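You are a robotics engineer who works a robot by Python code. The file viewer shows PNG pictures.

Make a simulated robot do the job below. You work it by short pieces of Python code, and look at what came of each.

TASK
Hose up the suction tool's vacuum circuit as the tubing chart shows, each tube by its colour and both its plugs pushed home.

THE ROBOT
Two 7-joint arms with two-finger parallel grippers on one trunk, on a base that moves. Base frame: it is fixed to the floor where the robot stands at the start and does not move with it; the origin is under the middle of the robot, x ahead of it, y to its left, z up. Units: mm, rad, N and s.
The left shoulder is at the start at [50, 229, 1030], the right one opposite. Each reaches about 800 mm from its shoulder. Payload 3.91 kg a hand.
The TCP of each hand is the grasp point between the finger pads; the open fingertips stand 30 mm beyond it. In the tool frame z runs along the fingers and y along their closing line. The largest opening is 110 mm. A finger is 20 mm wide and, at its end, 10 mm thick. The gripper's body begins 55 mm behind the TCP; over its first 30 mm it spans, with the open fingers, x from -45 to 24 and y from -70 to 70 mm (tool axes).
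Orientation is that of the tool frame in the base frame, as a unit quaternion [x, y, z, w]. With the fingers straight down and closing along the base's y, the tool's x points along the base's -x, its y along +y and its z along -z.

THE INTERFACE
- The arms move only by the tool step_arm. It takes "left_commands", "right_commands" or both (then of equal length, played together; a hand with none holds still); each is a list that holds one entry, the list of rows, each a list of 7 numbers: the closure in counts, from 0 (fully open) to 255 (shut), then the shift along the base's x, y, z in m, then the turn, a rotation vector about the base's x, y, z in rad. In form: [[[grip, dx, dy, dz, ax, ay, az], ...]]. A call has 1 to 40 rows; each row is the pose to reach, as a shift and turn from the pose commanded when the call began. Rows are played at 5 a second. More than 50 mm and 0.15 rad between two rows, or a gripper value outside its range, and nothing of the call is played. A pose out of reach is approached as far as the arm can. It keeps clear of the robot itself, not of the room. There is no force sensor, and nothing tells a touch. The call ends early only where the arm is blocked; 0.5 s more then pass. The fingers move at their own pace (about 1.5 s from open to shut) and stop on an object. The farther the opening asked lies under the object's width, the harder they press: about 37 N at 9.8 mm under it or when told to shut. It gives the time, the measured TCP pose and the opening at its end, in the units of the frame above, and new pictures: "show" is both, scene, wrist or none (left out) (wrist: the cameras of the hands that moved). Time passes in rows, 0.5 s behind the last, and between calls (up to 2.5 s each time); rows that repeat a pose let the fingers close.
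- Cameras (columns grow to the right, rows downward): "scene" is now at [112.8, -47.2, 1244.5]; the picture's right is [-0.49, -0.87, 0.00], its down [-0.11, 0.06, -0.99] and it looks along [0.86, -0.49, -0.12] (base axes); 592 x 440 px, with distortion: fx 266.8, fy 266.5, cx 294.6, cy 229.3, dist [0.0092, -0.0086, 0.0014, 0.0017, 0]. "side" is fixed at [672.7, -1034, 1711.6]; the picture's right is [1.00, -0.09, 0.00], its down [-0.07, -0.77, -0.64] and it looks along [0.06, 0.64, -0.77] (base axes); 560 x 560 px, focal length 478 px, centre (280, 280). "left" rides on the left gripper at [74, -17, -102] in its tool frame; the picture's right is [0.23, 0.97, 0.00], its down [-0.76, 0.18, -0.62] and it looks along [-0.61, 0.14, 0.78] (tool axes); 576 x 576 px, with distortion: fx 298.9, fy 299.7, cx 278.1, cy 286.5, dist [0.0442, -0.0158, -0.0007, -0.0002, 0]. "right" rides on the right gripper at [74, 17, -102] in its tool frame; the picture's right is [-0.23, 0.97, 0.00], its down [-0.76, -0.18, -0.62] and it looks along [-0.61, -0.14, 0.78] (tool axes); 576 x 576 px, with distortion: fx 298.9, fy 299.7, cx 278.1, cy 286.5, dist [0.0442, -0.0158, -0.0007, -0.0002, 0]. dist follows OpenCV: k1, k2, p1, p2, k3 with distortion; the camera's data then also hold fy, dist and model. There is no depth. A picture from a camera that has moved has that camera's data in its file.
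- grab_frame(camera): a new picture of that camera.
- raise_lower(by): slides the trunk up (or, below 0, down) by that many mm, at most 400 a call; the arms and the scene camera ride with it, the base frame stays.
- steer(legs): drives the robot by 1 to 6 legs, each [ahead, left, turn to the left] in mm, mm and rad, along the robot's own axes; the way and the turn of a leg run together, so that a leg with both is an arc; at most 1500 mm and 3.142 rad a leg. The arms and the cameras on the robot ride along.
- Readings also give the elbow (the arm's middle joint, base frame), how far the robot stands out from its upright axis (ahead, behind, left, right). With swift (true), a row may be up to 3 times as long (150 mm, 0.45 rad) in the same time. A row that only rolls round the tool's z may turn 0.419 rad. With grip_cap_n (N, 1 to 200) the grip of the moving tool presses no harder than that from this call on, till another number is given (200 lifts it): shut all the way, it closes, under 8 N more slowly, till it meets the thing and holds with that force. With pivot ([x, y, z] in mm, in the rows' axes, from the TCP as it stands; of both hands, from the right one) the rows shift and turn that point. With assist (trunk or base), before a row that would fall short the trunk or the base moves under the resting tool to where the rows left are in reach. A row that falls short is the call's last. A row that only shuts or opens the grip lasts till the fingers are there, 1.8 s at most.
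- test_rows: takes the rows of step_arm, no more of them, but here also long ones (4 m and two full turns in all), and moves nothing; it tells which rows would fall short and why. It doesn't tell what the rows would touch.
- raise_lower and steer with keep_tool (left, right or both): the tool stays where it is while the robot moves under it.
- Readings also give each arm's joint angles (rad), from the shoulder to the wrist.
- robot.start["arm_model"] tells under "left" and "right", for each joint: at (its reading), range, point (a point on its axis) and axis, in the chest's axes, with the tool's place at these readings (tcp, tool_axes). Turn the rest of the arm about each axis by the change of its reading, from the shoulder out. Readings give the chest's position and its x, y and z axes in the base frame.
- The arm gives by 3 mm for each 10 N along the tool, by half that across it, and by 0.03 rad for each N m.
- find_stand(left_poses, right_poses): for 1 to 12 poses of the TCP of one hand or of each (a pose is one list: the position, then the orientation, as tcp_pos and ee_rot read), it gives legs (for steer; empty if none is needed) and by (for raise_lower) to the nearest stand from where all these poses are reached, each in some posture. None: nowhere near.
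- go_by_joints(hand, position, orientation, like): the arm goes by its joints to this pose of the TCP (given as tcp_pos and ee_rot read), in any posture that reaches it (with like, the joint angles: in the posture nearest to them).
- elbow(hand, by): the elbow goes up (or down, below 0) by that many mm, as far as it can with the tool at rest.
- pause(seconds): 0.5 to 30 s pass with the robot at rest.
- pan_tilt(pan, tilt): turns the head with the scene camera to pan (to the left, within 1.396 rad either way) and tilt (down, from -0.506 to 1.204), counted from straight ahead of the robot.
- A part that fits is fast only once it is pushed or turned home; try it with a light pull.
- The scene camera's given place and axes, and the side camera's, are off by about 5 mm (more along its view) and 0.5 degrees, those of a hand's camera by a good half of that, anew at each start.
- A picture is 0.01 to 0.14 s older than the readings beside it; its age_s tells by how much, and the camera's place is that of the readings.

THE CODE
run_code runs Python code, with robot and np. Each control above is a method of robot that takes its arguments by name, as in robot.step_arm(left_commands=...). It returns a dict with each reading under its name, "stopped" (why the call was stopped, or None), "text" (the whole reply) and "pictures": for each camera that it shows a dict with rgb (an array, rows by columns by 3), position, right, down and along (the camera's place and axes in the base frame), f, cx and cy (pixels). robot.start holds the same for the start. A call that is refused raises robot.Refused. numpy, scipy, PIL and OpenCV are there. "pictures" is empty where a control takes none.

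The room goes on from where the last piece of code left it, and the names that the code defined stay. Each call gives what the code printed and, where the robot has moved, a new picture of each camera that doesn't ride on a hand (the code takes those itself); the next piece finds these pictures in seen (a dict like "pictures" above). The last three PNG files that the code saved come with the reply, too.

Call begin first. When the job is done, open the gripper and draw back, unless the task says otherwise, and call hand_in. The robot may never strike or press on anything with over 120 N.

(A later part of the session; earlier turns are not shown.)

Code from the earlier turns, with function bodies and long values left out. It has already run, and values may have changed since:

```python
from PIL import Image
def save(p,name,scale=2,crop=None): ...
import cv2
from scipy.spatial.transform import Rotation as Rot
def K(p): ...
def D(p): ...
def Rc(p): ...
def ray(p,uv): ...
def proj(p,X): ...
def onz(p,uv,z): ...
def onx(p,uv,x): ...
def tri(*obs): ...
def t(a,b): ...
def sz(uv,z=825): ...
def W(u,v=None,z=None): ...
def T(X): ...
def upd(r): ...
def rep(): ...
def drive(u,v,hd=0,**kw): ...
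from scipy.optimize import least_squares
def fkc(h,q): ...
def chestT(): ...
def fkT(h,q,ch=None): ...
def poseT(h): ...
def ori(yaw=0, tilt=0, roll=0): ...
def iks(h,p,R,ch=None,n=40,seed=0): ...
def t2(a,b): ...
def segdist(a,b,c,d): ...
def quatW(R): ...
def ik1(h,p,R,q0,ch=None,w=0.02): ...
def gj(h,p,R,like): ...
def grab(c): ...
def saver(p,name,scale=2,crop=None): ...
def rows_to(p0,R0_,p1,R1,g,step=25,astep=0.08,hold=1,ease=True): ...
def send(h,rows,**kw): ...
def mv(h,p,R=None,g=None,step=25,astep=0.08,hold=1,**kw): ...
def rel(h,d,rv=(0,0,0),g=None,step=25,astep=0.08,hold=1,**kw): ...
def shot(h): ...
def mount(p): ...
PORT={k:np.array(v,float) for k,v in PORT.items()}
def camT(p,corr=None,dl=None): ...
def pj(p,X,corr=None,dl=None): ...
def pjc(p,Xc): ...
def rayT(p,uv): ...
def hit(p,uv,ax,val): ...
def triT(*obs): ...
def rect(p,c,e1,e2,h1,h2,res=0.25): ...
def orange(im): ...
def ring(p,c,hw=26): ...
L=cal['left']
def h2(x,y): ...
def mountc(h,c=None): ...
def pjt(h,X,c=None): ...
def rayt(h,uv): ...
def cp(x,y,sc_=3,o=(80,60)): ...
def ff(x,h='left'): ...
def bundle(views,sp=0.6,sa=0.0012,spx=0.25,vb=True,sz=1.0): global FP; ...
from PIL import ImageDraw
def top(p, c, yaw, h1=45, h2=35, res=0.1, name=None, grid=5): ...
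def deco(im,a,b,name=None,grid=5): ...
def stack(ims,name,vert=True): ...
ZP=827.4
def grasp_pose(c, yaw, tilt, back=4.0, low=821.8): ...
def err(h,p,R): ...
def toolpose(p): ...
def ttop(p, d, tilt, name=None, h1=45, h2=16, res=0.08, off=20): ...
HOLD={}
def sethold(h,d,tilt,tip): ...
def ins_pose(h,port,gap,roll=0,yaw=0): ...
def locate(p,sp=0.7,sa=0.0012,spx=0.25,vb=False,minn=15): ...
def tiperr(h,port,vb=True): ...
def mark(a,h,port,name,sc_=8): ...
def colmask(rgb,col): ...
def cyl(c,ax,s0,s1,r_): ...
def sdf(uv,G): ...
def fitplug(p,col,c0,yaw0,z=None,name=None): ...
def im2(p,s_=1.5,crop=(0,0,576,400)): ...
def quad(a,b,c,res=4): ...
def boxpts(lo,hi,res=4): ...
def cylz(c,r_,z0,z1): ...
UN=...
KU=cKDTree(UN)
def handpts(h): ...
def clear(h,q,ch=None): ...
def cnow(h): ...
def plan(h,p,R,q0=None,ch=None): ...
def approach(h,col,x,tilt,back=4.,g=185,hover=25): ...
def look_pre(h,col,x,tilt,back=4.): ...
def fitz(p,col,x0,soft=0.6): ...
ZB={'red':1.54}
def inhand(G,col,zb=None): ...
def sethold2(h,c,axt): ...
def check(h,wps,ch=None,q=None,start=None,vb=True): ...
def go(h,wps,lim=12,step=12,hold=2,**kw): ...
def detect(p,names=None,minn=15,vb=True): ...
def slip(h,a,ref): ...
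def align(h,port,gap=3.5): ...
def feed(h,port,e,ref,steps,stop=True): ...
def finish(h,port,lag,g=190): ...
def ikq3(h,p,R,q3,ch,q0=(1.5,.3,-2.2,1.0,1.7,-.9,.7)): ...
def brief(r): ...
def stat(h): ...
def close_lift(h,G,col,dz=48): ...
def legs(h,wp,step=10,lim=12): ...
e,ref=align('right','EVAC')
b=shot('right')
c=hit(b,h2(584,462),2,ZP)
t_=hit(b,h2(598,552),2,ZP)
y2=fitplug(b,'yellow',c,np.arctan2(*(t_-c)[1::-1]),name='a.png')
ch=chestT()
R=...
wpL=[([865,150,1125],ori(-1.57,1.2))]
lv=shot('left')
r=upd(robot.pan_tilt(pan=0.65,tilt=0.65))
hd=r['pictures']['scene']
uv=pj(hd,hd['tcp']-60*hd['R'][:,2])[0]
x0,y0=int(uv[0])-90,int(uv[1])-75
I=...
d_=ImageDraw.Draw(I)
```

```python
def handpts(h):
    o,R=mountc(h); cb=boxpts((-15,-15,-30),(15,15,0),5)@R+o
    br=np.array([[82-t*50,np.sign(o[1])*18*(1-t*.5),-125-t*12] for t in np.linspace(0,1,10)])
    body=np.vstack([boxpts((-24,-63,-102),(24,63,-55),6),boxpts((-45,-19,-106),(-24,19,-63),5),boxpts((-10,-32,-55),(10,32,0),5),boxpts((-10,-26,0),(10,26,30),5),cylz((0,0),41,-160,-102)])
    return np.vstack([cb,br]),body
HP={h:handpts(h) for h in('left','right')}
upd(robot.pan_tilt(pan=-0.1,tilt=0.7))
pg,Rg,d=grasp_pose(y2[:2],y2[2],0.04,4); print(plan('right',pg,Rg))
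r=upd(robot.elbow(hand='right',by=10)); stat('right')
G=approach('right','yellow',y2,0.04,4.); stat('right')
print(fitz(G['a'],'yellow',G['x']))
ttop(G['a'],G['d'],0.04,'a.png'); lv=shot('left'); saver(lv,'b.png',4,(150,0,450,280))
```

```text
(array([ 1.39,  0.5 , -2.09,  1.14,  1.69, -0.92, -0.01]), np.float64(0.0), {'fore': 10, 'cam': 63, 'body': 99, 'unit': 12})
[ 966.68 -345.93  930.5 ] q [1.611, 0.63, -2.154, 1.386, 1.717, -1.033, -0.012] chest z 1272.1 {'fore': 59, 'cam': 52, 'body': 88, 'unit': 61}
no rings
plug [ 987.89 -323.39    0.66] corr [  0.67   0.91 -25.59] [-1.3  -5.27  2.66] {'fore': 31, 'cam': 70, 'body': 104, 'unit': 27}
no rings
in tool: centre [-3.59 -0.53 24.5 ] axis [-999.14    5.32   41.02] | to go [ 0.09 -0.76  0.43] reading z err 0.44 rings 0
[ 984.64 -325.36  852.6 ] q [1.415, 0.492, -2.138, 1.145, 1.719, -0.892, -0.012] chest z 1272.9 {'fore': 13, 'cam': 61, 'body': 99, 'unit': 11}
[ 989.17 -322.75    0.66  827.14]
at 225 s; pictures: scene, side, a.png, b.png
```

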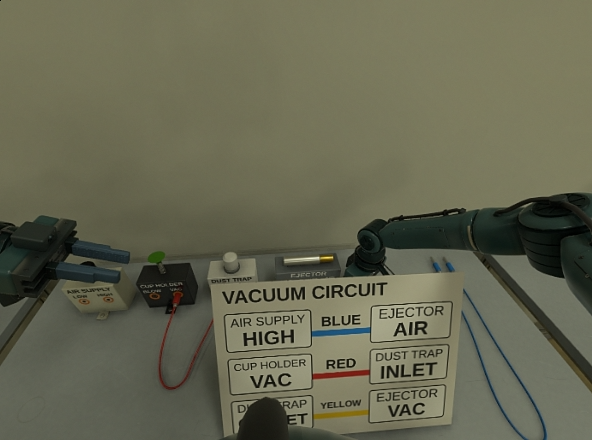

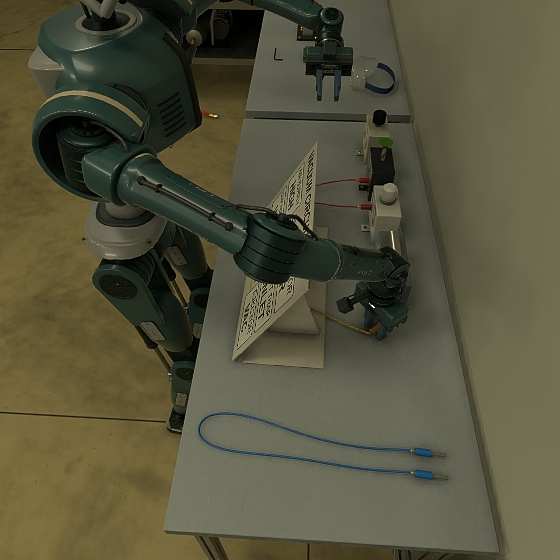

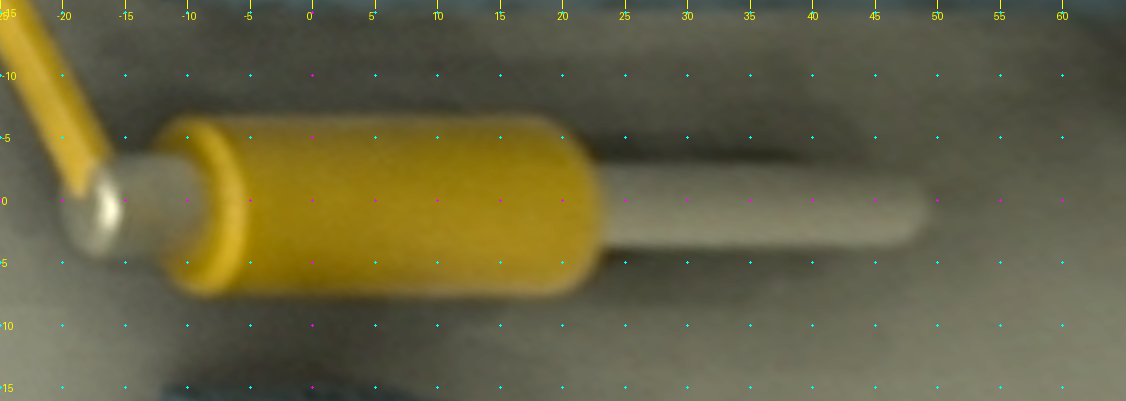

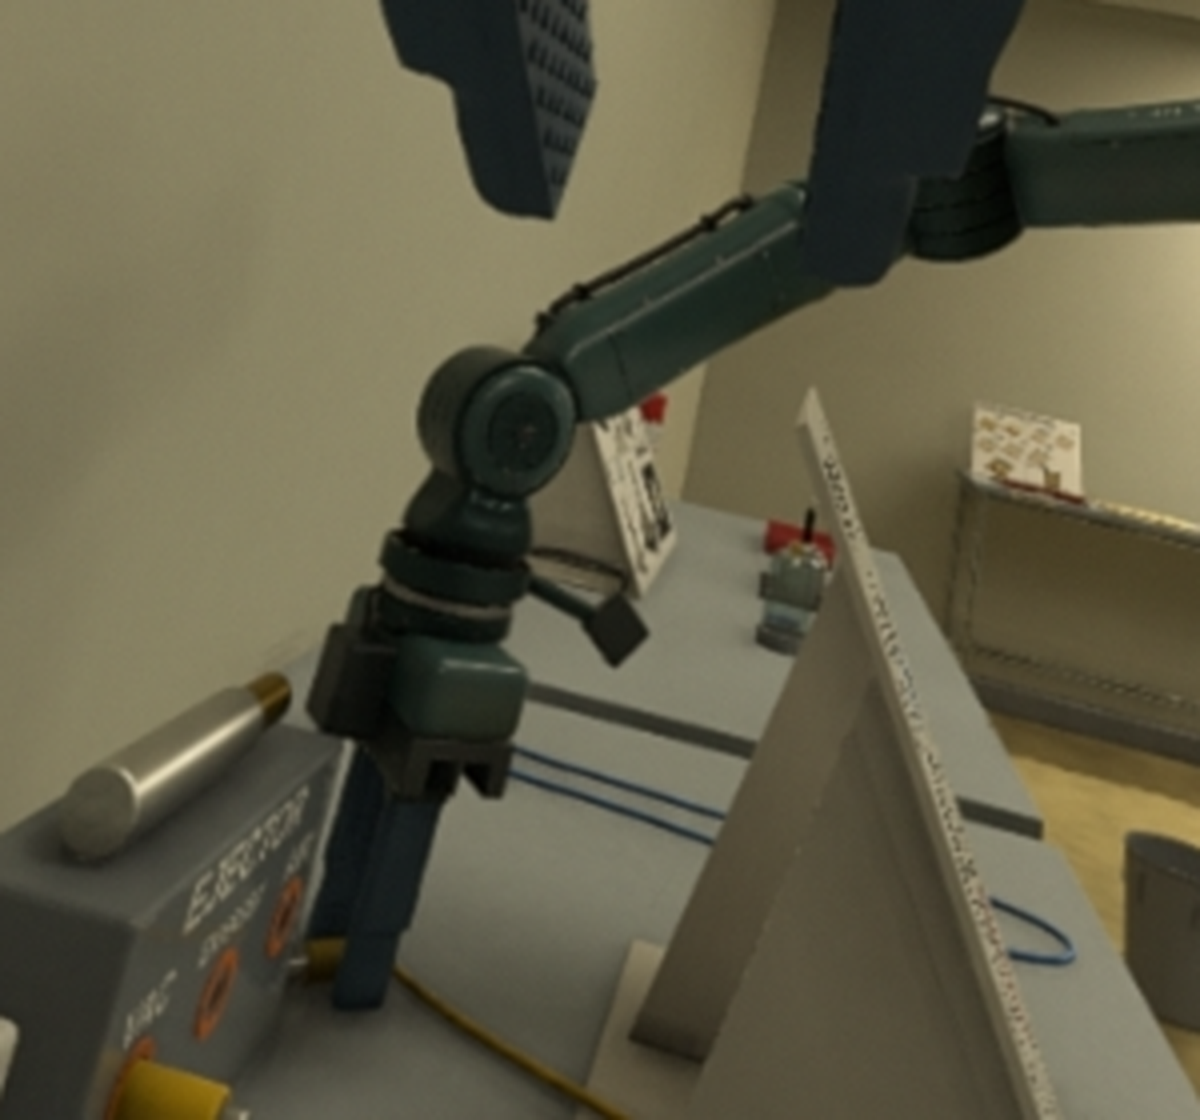

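```python
ZB['yellow']=0.4
b=close_lift('right',G,'yellow',70)
tl=HOLD['right']['tilt']
legs('right',[([958,-315,925],ori(0.6,tl))])
r=drive(446,-15,keep_tool='right'); brief(r); rep(); stat('right')
p,R=ins_pose('right','OUTLET',9,0.15)
wp=[([942,-280,925],ori(0.45,tl)),([942,-95,925],ori(0.4,tl)),([940,-45,915],ori(0.15,tl,0.1)),(p,R)]
print(check('right',wp)); print(plan('right',*ins_pose('right','OUTLET',-30.3,0.15),[1.5,0,-2.1,1.1,1.8,-1,1]))
```

```text
hold d 24.21 tilt 0.041 tip 46.59 y -0.51
12.4
[]
12.4
[ 986.47 -326.1   923.8 ] q [1.581, 0.571, -2.135, 1.314, 1.733, -0.993, 0.04] chest z 1270.6 {'fore': 59, 'cam': 69, 'body': 102, 'unit': 30}
path {'fore': 51, 'cam': 42, 'body': 75, 'unit': 35} 0
now {'fore': 50, 'cam': 41, 'body': 73, 'unit': 45} [1.609, 0.602, -2.169, 1.456, 1.674, -0.967, 0.215]
[]
left T [ 863.74  231.3  1126.7 ] gap 28.5 q [1.454, 1.33, -1.682, 1.733, 2.765, -1.114, -1.639] elb [ 589.67  509.83 1261.5 ]
right T [ 955.3  -315.07  925.9 ] gap 12.4 q [1.611, 0.764, -2.175, 1.419, 1.702, -0.972, 0.005] elb [ 728.24 -450.84 1272.1 ]
base [445.02 -16.66] -0.006 chest [ 445.94  -16.02 1275.2 ] out [561.0, 295.0, 584.0, 505.0] trunk [-495.0, 8.0] t 232.2
[ 955.3  -315.07  925.9 ] q [1.611, 0.764, -2.175, 1.419, 1.702, -0.972, 0.005] chest z 1275.2 {'fore': 46, 'cam': 42, 'body': 75, 'unit': 43}
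 to [ 942. -280.  925.] {'fore': 40, 'cam': 24, 'body': 57, 'unit': 40} q [ 1.63  0.73 -2.2   1.52  1.64 -0.95  0.31] e 0.0
 to [942. -95. 925.] {'fore': 41, 'cam': 19, 'body': 52, 'unit': 32} q [ 1.58  0.29 -2.12  1.41  1.64 -1.    0.71] e 0.0
 to [940. -45. 915.] {'fore': 36, 'cam': 20, 'body': 52, 'unit': 35} q [ 1.52  0.21 -2.08  1.33  1.68 -0.95  0.95] e 0.0
 to [937.69 -32.86 894.45] {'fore': 20, 'cam': 25, 'body': 55, 'unit': 29} q [ 1.47  0.19 -2.09  1.3   1.65 -0.88  1.11] e 0.0
({'fore': 20, 'cam': 19, 'body': 52, 'unit': 29}, 0)
(array([ 1.46,  0.11, -2.09,  1.08,  1.79, -0.9 ,  0.92]), np.float64(0.0), {'fore': 35, 'cam': 63, 'body': 93, 'unit': 2})
at 232 s; pictures: scene, side, a.png
```

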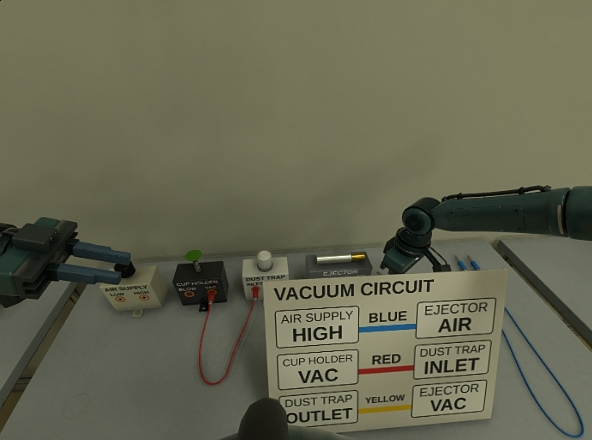

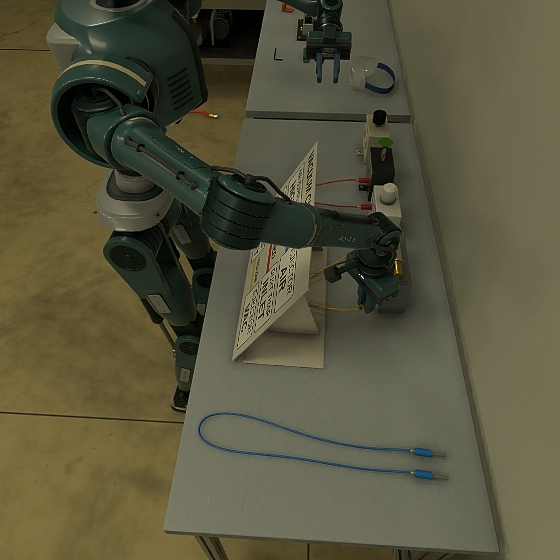

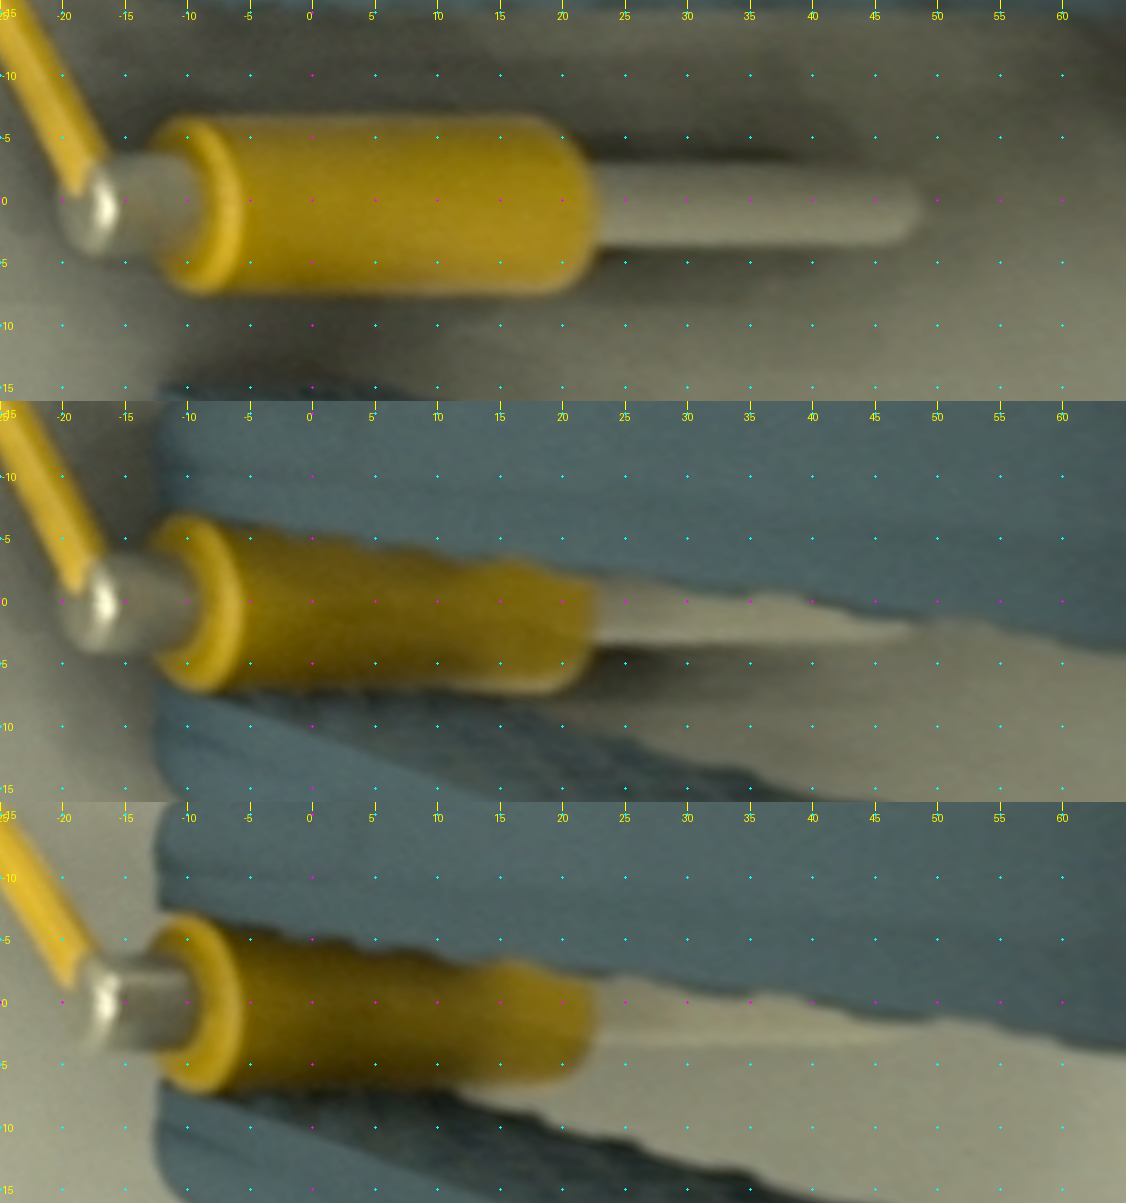

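```python
for roll in(0,.1,.2,.3,.4):
    p,R=ins_pose('right','OUTLET',-30.3,roll); B=HP['right'][1]@R.T+p; dd,ii=KU.query(B); m=HP['right'][1][:,2]<-54; k=np.where(m)[0][dd[m].argmin()]
    p2,R2=ins_pose('right','OUTLET',7,roll)
    print(roll,round(dd[k],1),HP['right'][1][k],UN[ii[k]],plan('right',p2,R2,[1.47,.19,-2.09,1.3,1.65,-.88,1.1])[2])
```

```text
0 0.7 [-40.8  19.  -63. ] [1015.12  -10.19  960.  ] {'fore': 23, 'cam': 30, 'body': 58, 'unit': 23}
0.1 1.2 [-36.6  19.  -63. ] [1011.81  -18.58  960.  ] {'fore': 22, 'cam': 30, 'body': 59, 'unit': 25}
0.2 5.4 [-24.    45.82 -55.  ] [1003.81    0.16  960.  ] {'fore': 19, 'cam': 31, 'body': 60, 'unit': 29}
0.3 5.6 [-24.    51.55 -55.  ] [1003.8    -4.09  960.  ] {'fore': 14, 'cam': 32, 'body': 63, 'unit': 34}
0.4 3.3 [-24. -63. -55.] [ 998.87 -116.81  917.  ] {'fore': 6, 'cam': 24, 'body': 66, 'unit': 34}
at 232 s; pictures: none, as the robot has not moved
```

```python
p,R=ins_pose('right','OUTLET',8,0.25)
wp=[([943,-280,924],ori(0.45,tl)),([943,-95,924],ori(0.4,tl)),([941,-50,912],ori(0.15,tl,0.15)),(p,R)]
if legs('right',wp):
    e,ax,a=tiperr('right','OUTLET'); mark(a,'right','OUTLET','a.png'); save(a,'b.png',2)
    lv=shot('left'); saver(lv,'c.png',3,(100,0,500,280))
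```

```text
path {'fore': 40, 'cam': 26, 'body': 58, 'unit': 39} 0
now {'fore': 37, 'cam': 27, 'body': 59, 'unit': 38} [1.607, 0.742, -2.154, 1.511, 1.627, -0.972, 0.295]
path {'fore': 40, 'cam': 21, 'body': 53, 'unit': 29} 0
now {'fore': 42, 'cam': 23, 'body': 55, 'unit': 29} [1.522, 0.304, -2.049, 1.391, 1.583, -1.047, 0.702]
path {'fore': 31, 'cam': 22, 'body': 54, 'unit': 33} 0
now {'fore': 32, 'cam': 25, 'body': 56, 'unit': 37} [1.48, 0.253, -2.007, 1.333, 1.656, -0.962, 0.915]
path {'fore': 13, 'cam': 29, 'body': 58, 'unit': 33} 0
now {'fore': 12, 'cam': 29, 'body': 59, 'unit': 35} [1.419, 0.278, -1.99, 1.342, 1.628, -0.852, 1.058]
no rings
tip-port [-9.5  -1.25  0.51] axis mrad [-3.07 -5.25] by reading [-9.67 -0.46  0.66]
at 240 s; pictures: scene, side, a.png, b.png, c.png
```

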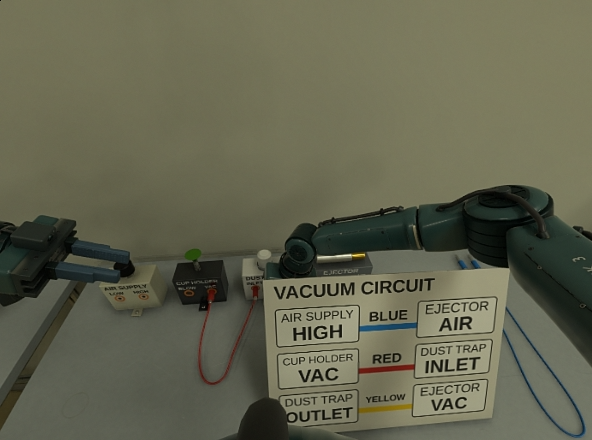

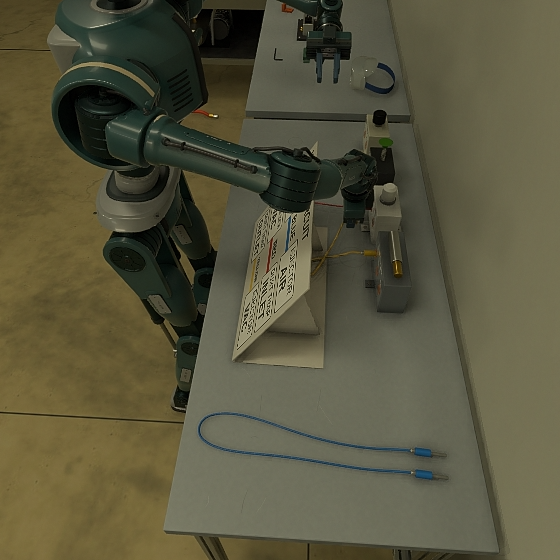

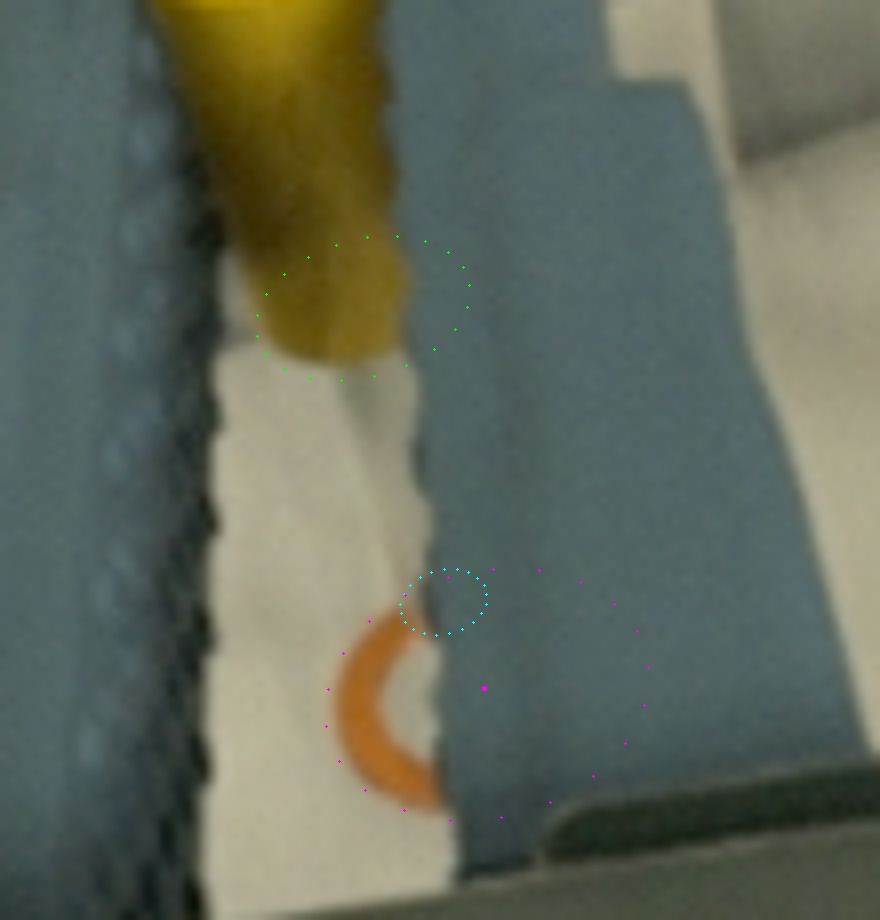

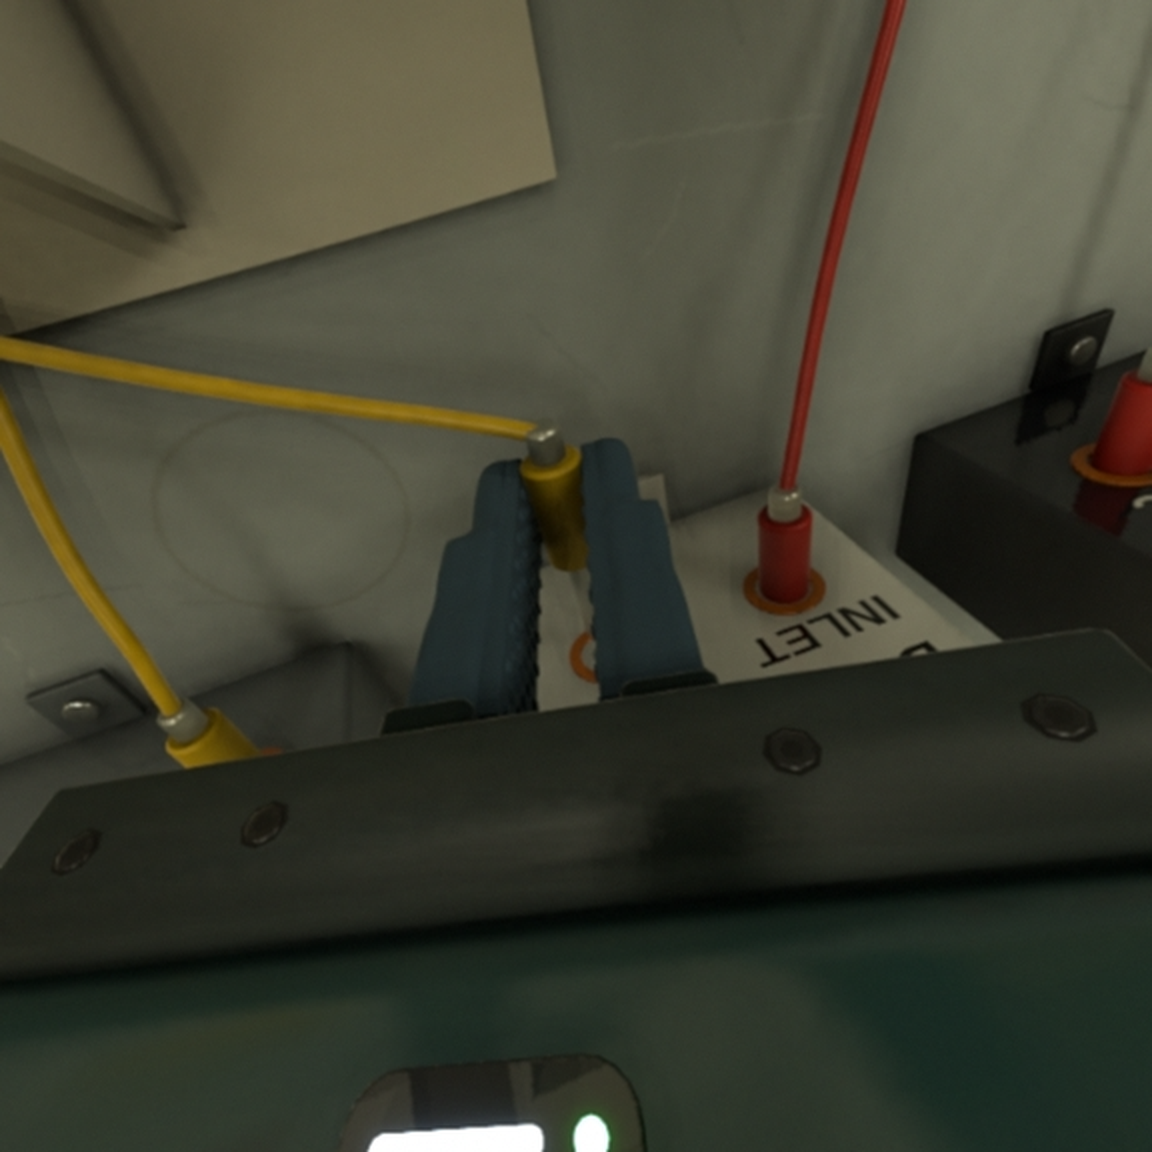

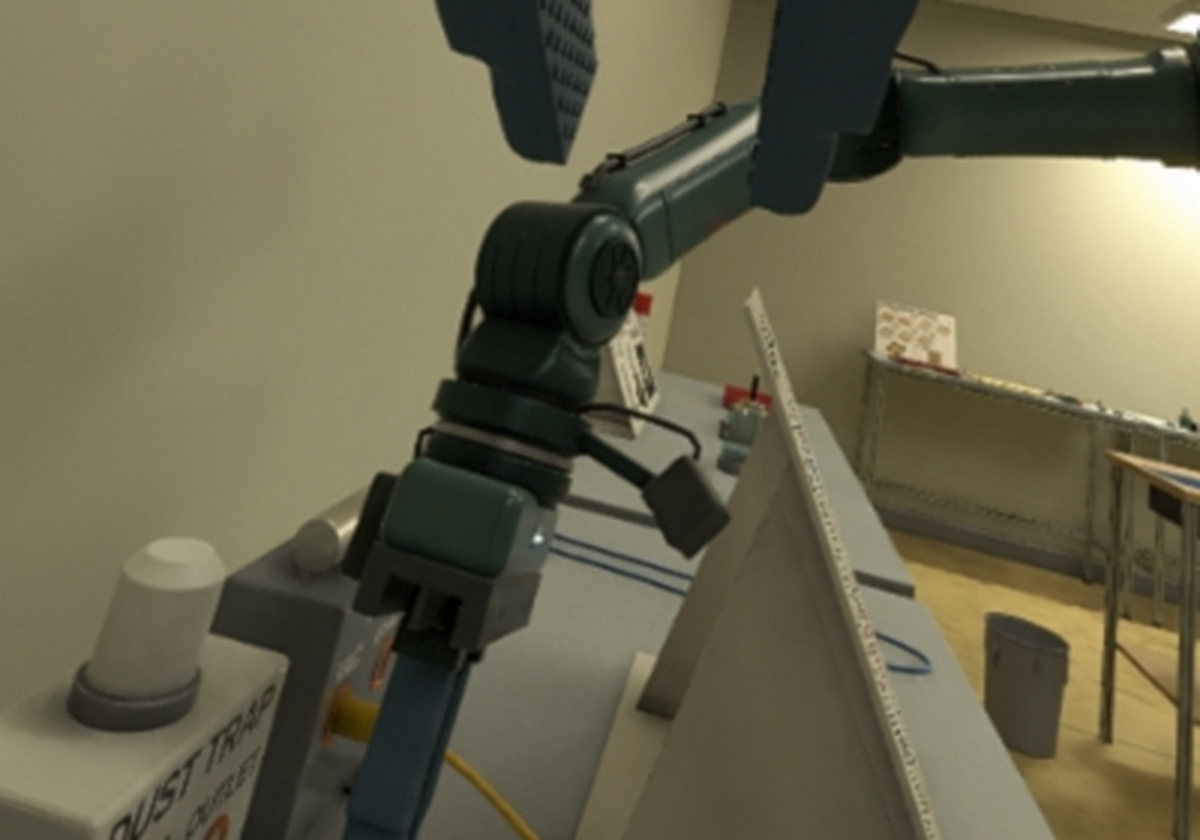

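```python
def arcs(p,k):
    c=PORT[k]; uv0=pj(p,c)[0]
    if not(0<uv0[0]<576 and 0<uv0[1]<400): return None
    ths=np.linspace(0,2*np.pi,48,endpoint=False); rs=np.arange(5.5,15.01,0.1)
    X=c+rs[None,:,None]*np.stack([0*ths,np.cos(ths),np.sin(ths)],-1)[:,None,:]
    uv=pj(p,X.reshape(-1,3)).reshape(48,-1,2).astype(np.float32)
    f=cv2.remap(np.asarray(p['rgb']).astype(np.float32),uv[...,0],uv[...,1],cv2.INTER_LINEAR)
    m=np.minimum(f[...,0]-f[...,1],1.3*(f[...,1]-f[...,2])); pk=m.max(1); top_=np.percentile(pk,90)
    if top_<22: return None
    out=[];ok=np.zeros(48,bool);E=np.zeros((48,2))
    for i in range(48):
        if pk[i]<0.65*top_ or uv[i].min()<1 or uv[i].max()>574: continue
        j=m[i].argmax(); bg=max(m[i,-8:].mean(),0)
        if bg>0.3*pk[i]: continue
        hv=(pk[i]+bg)/2; a_=j
        while a_<len(rs)-1 and m[i,a_]>hv: a_+=1
        b_=j
        while b_>0 and m[i,b_]>hv: b_-=1
        if not 2.9<rs[a_]-rs[b_]<5.4 or a_==len(rs)-1: continue
        t=(m[i,a_-1]-hv)/(m[i,a_-1]-m[i,a_]); E[i]=uv[i,a_-1]*(1-t)+uv[i,a_]*t; ok[i]=True
    ok=ok&np.roll(ok,1)&np.roll(ok,-1)
    return E[ok] if ok.sum()>=8 else None
def backp(p,E,u,dl):
    o,R=camT(p,None,dl); n=cv2.undistortPoints(E.reshape(-1,1,2).astype(float),K(p),D(p))[:,0]; d_=np.c_[n,np.ones(len(n))]@R
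    return o+d_*((u-o[0])/d_[:,0])[:,None]
for p in (ref,L[2],L[3]):
    for k in p['obs']:
        E=arcs(p,k)
        if E is None: continue
        X=backp(p,E,PORT[k][0],p['dl'])-PORT[k]; o=least_squares(lambda z:np.hypot(X[:,1]-z[0],X[:,2]-z[1])-z[2],[0,0,11.5]); print(p['hand'],k,len(E),o.x,o.fun.std().round(2))
```

```text
right OUTLET 48 [ 0.04 -0.05 11.49] 0.16
right AIR 48 [-0.08 -0.11 11.77] 0.24
left LOW 48 [-0.   -0.02 11.75] 0.26
left BLOW 48 [ 0.08 -0.03 11.87] 0.15
left CVAC 48 [ 0.02 -0.   11.87] 0.18
left INLET 48 [-0.07 -0.08 11.56] 0.22
left HIGH 48 [-0.01 -0.08 11.58] 0.13
left BLOW 48 [-0.   -0.08 11.88] 0.16
left OUTLET 12 [-0.3   0.16 11.77] 0.15
at 240 s; pictures: none, as the robot has not moved
```

```python
RO=dict(LOW=11.6,HIGH=11.58,BLOW=11.87,CVAC=11.87,INLET=11.53,OUTLET=11.53,EVAC=11.77,EXH=11.77,AIR=11.77)
locate_full=locate
def locate(p,sp=0.7,sa=0.0012,vb=False,**kw):
    p['dl']=np.zeros(6); p['obs']={}
    for it in range(2):
        Es={k:arcs(p,k) for k in PORT if k!='EVAC'}; Es={k:E for k,E in Es.items() if E is not None}
        if not Es:
            if vb: print('no rings')
            return
        def f(d_):
            r_=[]
            for k,E in Es.items():
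                X=backp(p,E,PORT[k][0],d_)-PORT[k]; r_.append((np.hypot(X[:,1],X[:,2])-RO[k])/0.5)
            return np.r_[np.concatenate(r_),d_/np.array([sp]*3+[sa]*3)]
        o=least_squares(f,np.zeros(6),x_scale=[1,1,1,.001,.001,.001],loss='soft_l1',f_scale=1.5); p['dl']=o.x
    p['obs']={k+':%d'%len(E):None for k,E in Es.items()}
    if vb: print('arcs',list(p['obs']),'dl',o.x[:3],o.x[3:]*1000,'rms mm',(o.fun[:-6].std()*.5).round(2))
e,ax,a=tiperr('right','OUTLET')
e,ref=align('right','OUTLET')
e,a=feed('right','OUTLET',e,ref,[7,4])
```

```text
arcs ['CVAC:10', 'INLET:32', 'OUTLET:14'] dl [-0.09 -0.06  0.2 ] [-0.34 -0.06 -0.31] rms mm 0.14
tip-port [-9.57 -1.39  0.71] axis mrad [-3.38 -5.19] by reading [-9.67 -0.46  0.66]
align [-9.55 -1.36  0.71] ['CVAC:12', 'INLET:33', 'OUTLET:14']
align [-5.04 -0.27 -0.16] ['CVAC:10', 'INLET:32', 'OUTLET:15']
align [-4.03 -0.47 -0.17] ['CVAC:11', 'INLET:32', 'OUTLET:15']
align [-2.96 -0.41 -1.42] ['CVAC:9', 'INLET:32', 'OUTLET:14']
align [-2.98 -0.4  -0.31] ['CVAC:10', 'INLET:32', 'OUTLET:15']
cmd 7 tip [2.53 0.21 0.74] moved 5.51 axis [-3.35 -7.69] slip px [0. 0.] ['CVAC:12', 'INLET:34', 'OUTLET:18'] {'fore': 16, 'cam': 40, 'body': 70, 'unit': 24}
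cmd 4 tip [6.17 0.09 0.06] moved 3.64 axis [-2.78 -6.1 ] slip px [0. 0.] ['CVAC:11', 'INLET:33', 'OUTLET:17'] {'fore': 17, 'cam': 43, 'body': 73, 'unit': 22}
at 248 s; pictures: scene, side, a.png
```

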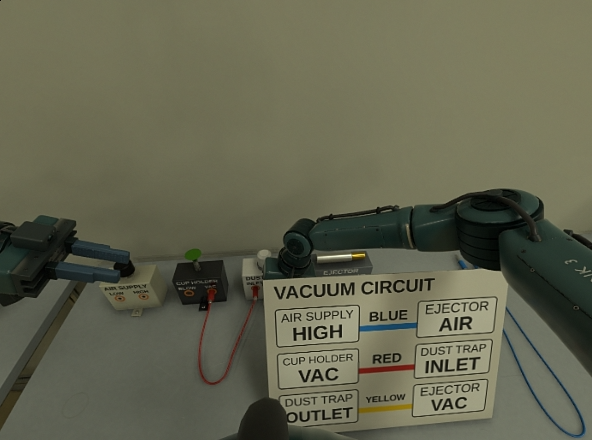

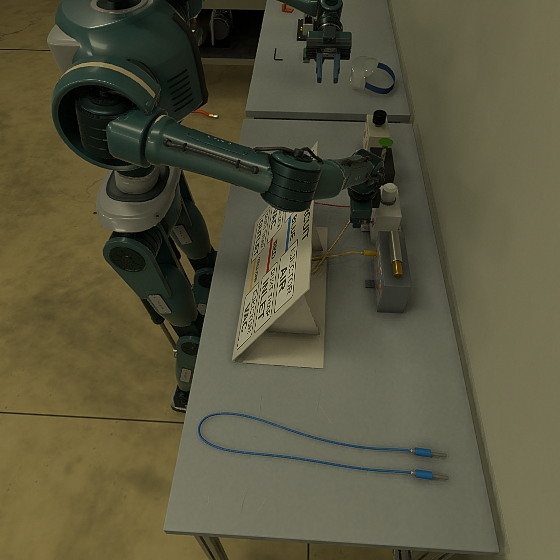

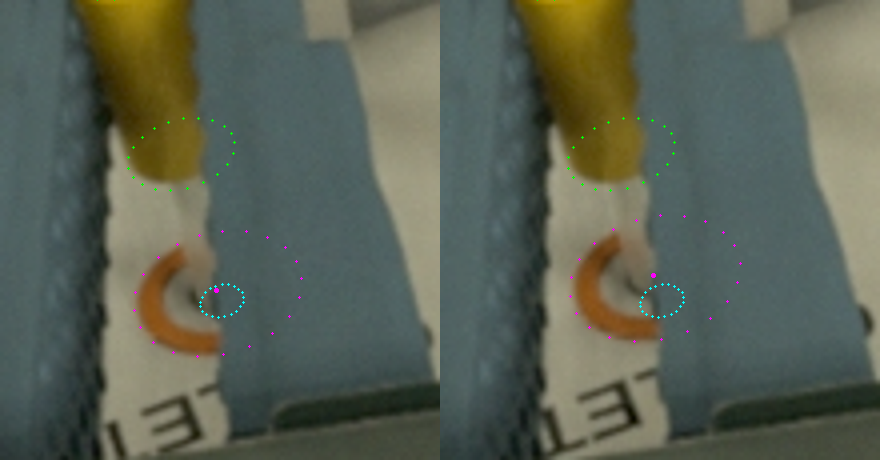

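```python
e,a=feed('right','OUTLET',e,ref,[7,7,6,4,2,2,2,2,2])
lv=shot('left'); saver(lv,'b.png',4,(200,0,500,240))
```

```text
cmd 7 tip [11.92  0.03  0.04] moved 5.74 axis [-4.71 -9.29] slip px [0. 0.] ['CVAC:10', 'INLET:34', 'OUTLET:17'] {'fore': 19, 'cam': 49, 'body': 80, 'unit': 18}
cmd 7 tip [18.26  0.01  0.15] moved 6.35 axis [ -2.47 -11.14] slip px [0.2 0. ] ['INLET:32', 'OUTLET:18'] {'fore': 20, 'cam': 55, 'body': 86, 'unit': 15}
cmd 6 tip [19.7   0.07  0.01] moved 1.44 axis [ -0.48 -20.09] slip px [0.2 0. ] ['INLET:33', 'OUTLET:17'] {'fore': 21, 'cam': 56, 'body': 87, 'unit': 13}
at 252 s; pictures: scene, side, a.png, b.png
```

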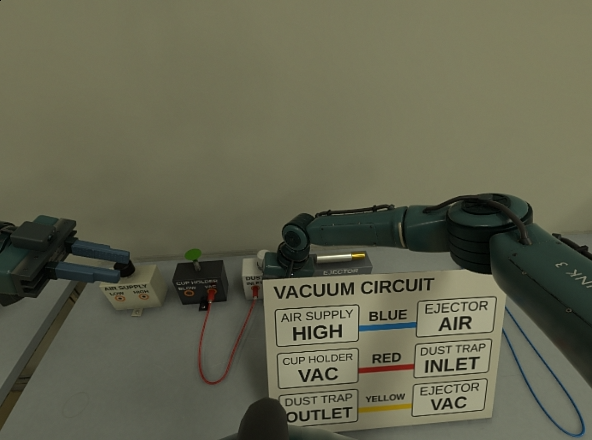

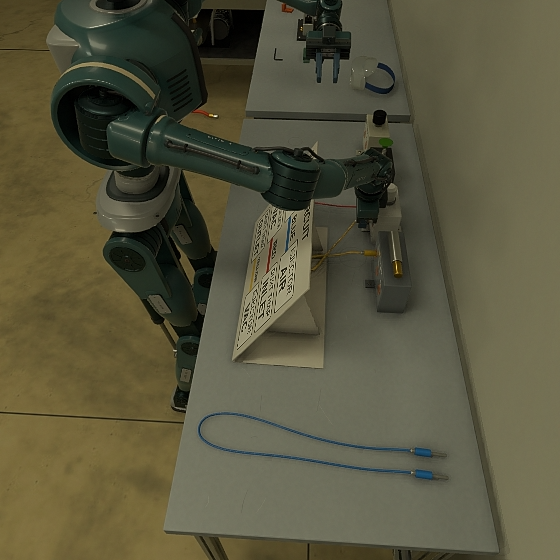

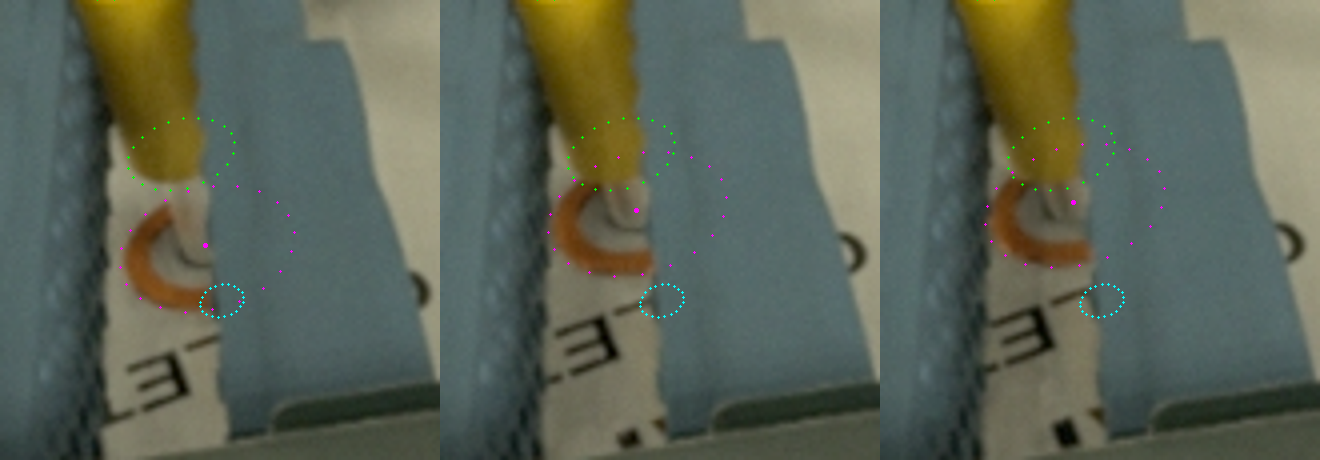

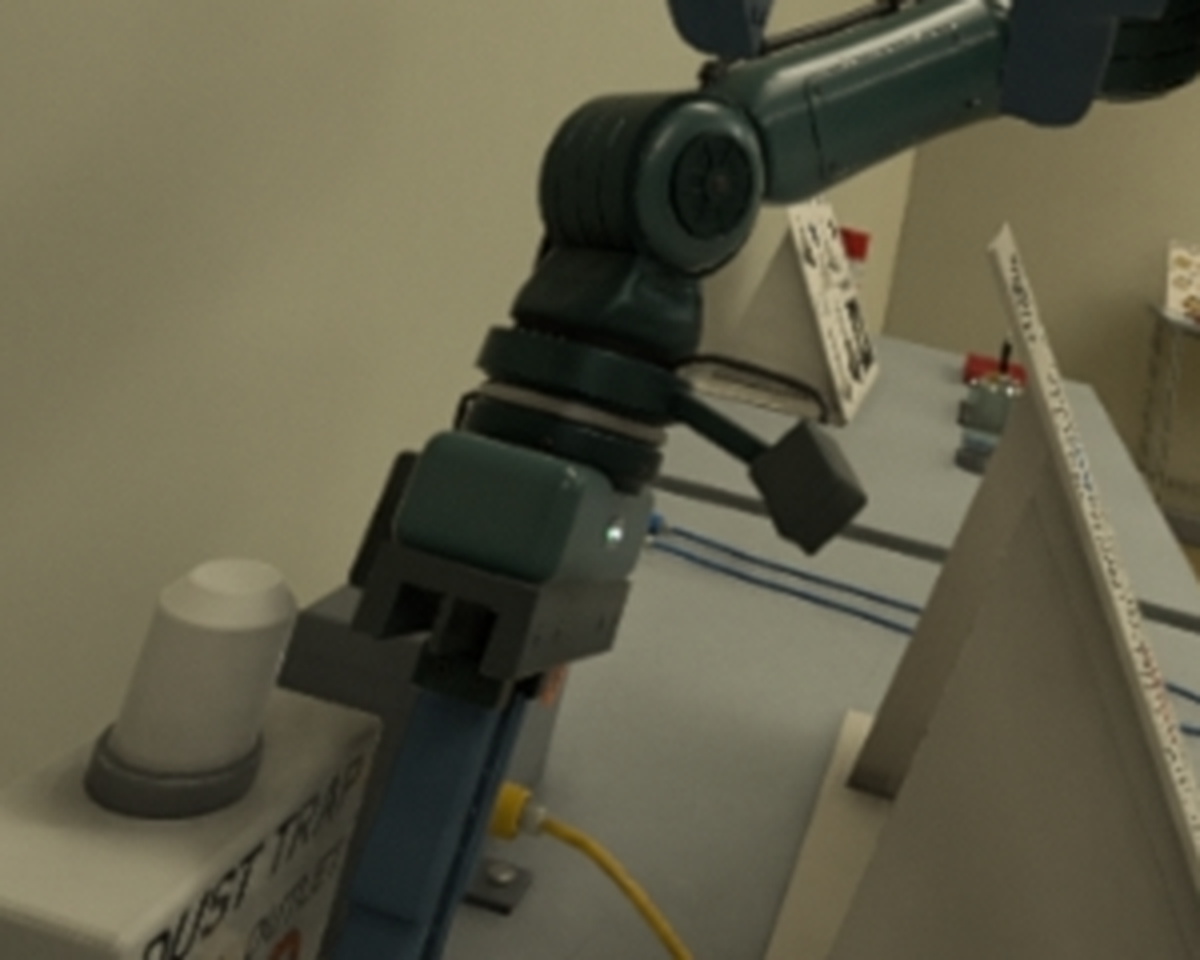

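```python
def turn_at(h,port,rv,d=(0,0,0)):
    t_,R=poseT(h); piv=PORT[port]+[8,0,0]-t_; Rr_=Rot.from_rotvec(rv).as_matrix(); sh=piv-Rr_@piv
    return rel(h,np.array(d,float)+sh,rv,step=1.5,astep=0.006,hold=2)
turn_at('right','OUTLET',[0,-0.016,0],[-3,0,0]); e,ax,a=tiperr('right','OUTLET')
e,a=feed('right','OUTLET',e,ref,[3,3],stop=False)
```

```text
arcs ['INLET:33'] dl [ 1.58 -0.68  1.3 ] [-0.03 -0.57 -0.31] rms mm 0.12
tip-port [19.6  -0.18  0.51] axis mrad [-1.57  0.92] by reading [20.91  0.23 -0.14]
cmd 3 tip [21.71 -0.09  0.32] moved 2.11 axis [-1.95  3.56] slip px [0.2 0. ] ['INLET:34'] {'fore': 20, 'cam': 56, 'body': 85, 'unit': 13}
cmd 3 tip [24.5  -0.42  0.89] moved 2.78 axis [-1.12  3.35] slip px [0.2 0. ] ['INLET:33'] {'fore': 21, 'cam': 59, 'body': 88, 'unit': 11}
at 256 s; pictures: scene, side, a.png
```

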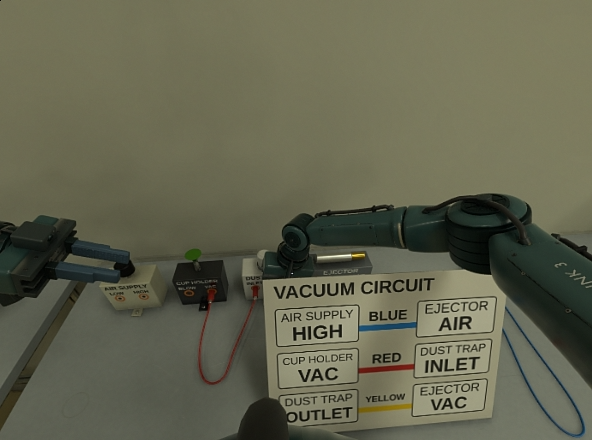

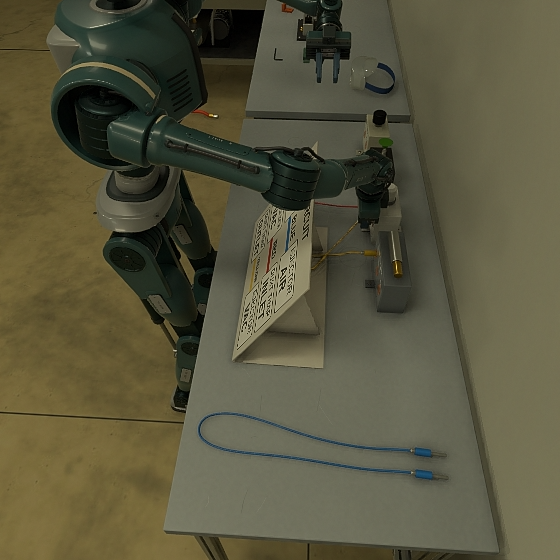

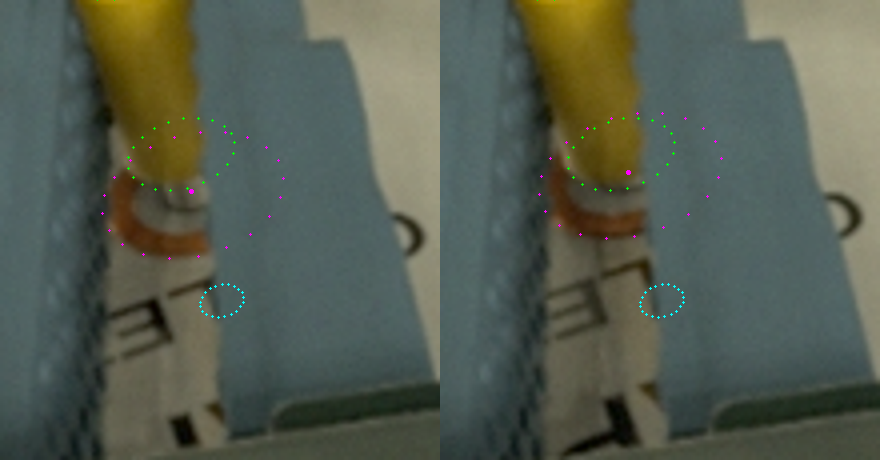

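```python
e,a=feed('right','OUTLET',e,ref,[3,2,2,2,2])
lv=shot('left'); saver(lv,'b.png',4,(200,0,500,240))
```

```text
cmd 3 tip [28.58  0.24 -0.21] moved 4.08 axis [-0.35  3.92] slip px [0.2 0. ] ['INLET:33'] {'fore': 22, 'cam': 62, 'body': 92, 'unit': 8}
cmd 2 tip [30.04 -0.01  0.24] moved 1.46 axis [0.4  0.96] slip px [0.2 0. ] ['INLET:32'] {'fore': 22, 'cam': 64, 'body': 94, 'unit': 6}
cmd 2 tip [30.02 -0.01  0.2 ] moved -0.02 axis [-0.7  -0.18] slip px [0.2 0. ] ['INLET:32'] {'fore': 24, 'cam': 64, 'body': 94, 'unit': 5}
at 259 s; pictures: scene, side, a.png, b.png
```

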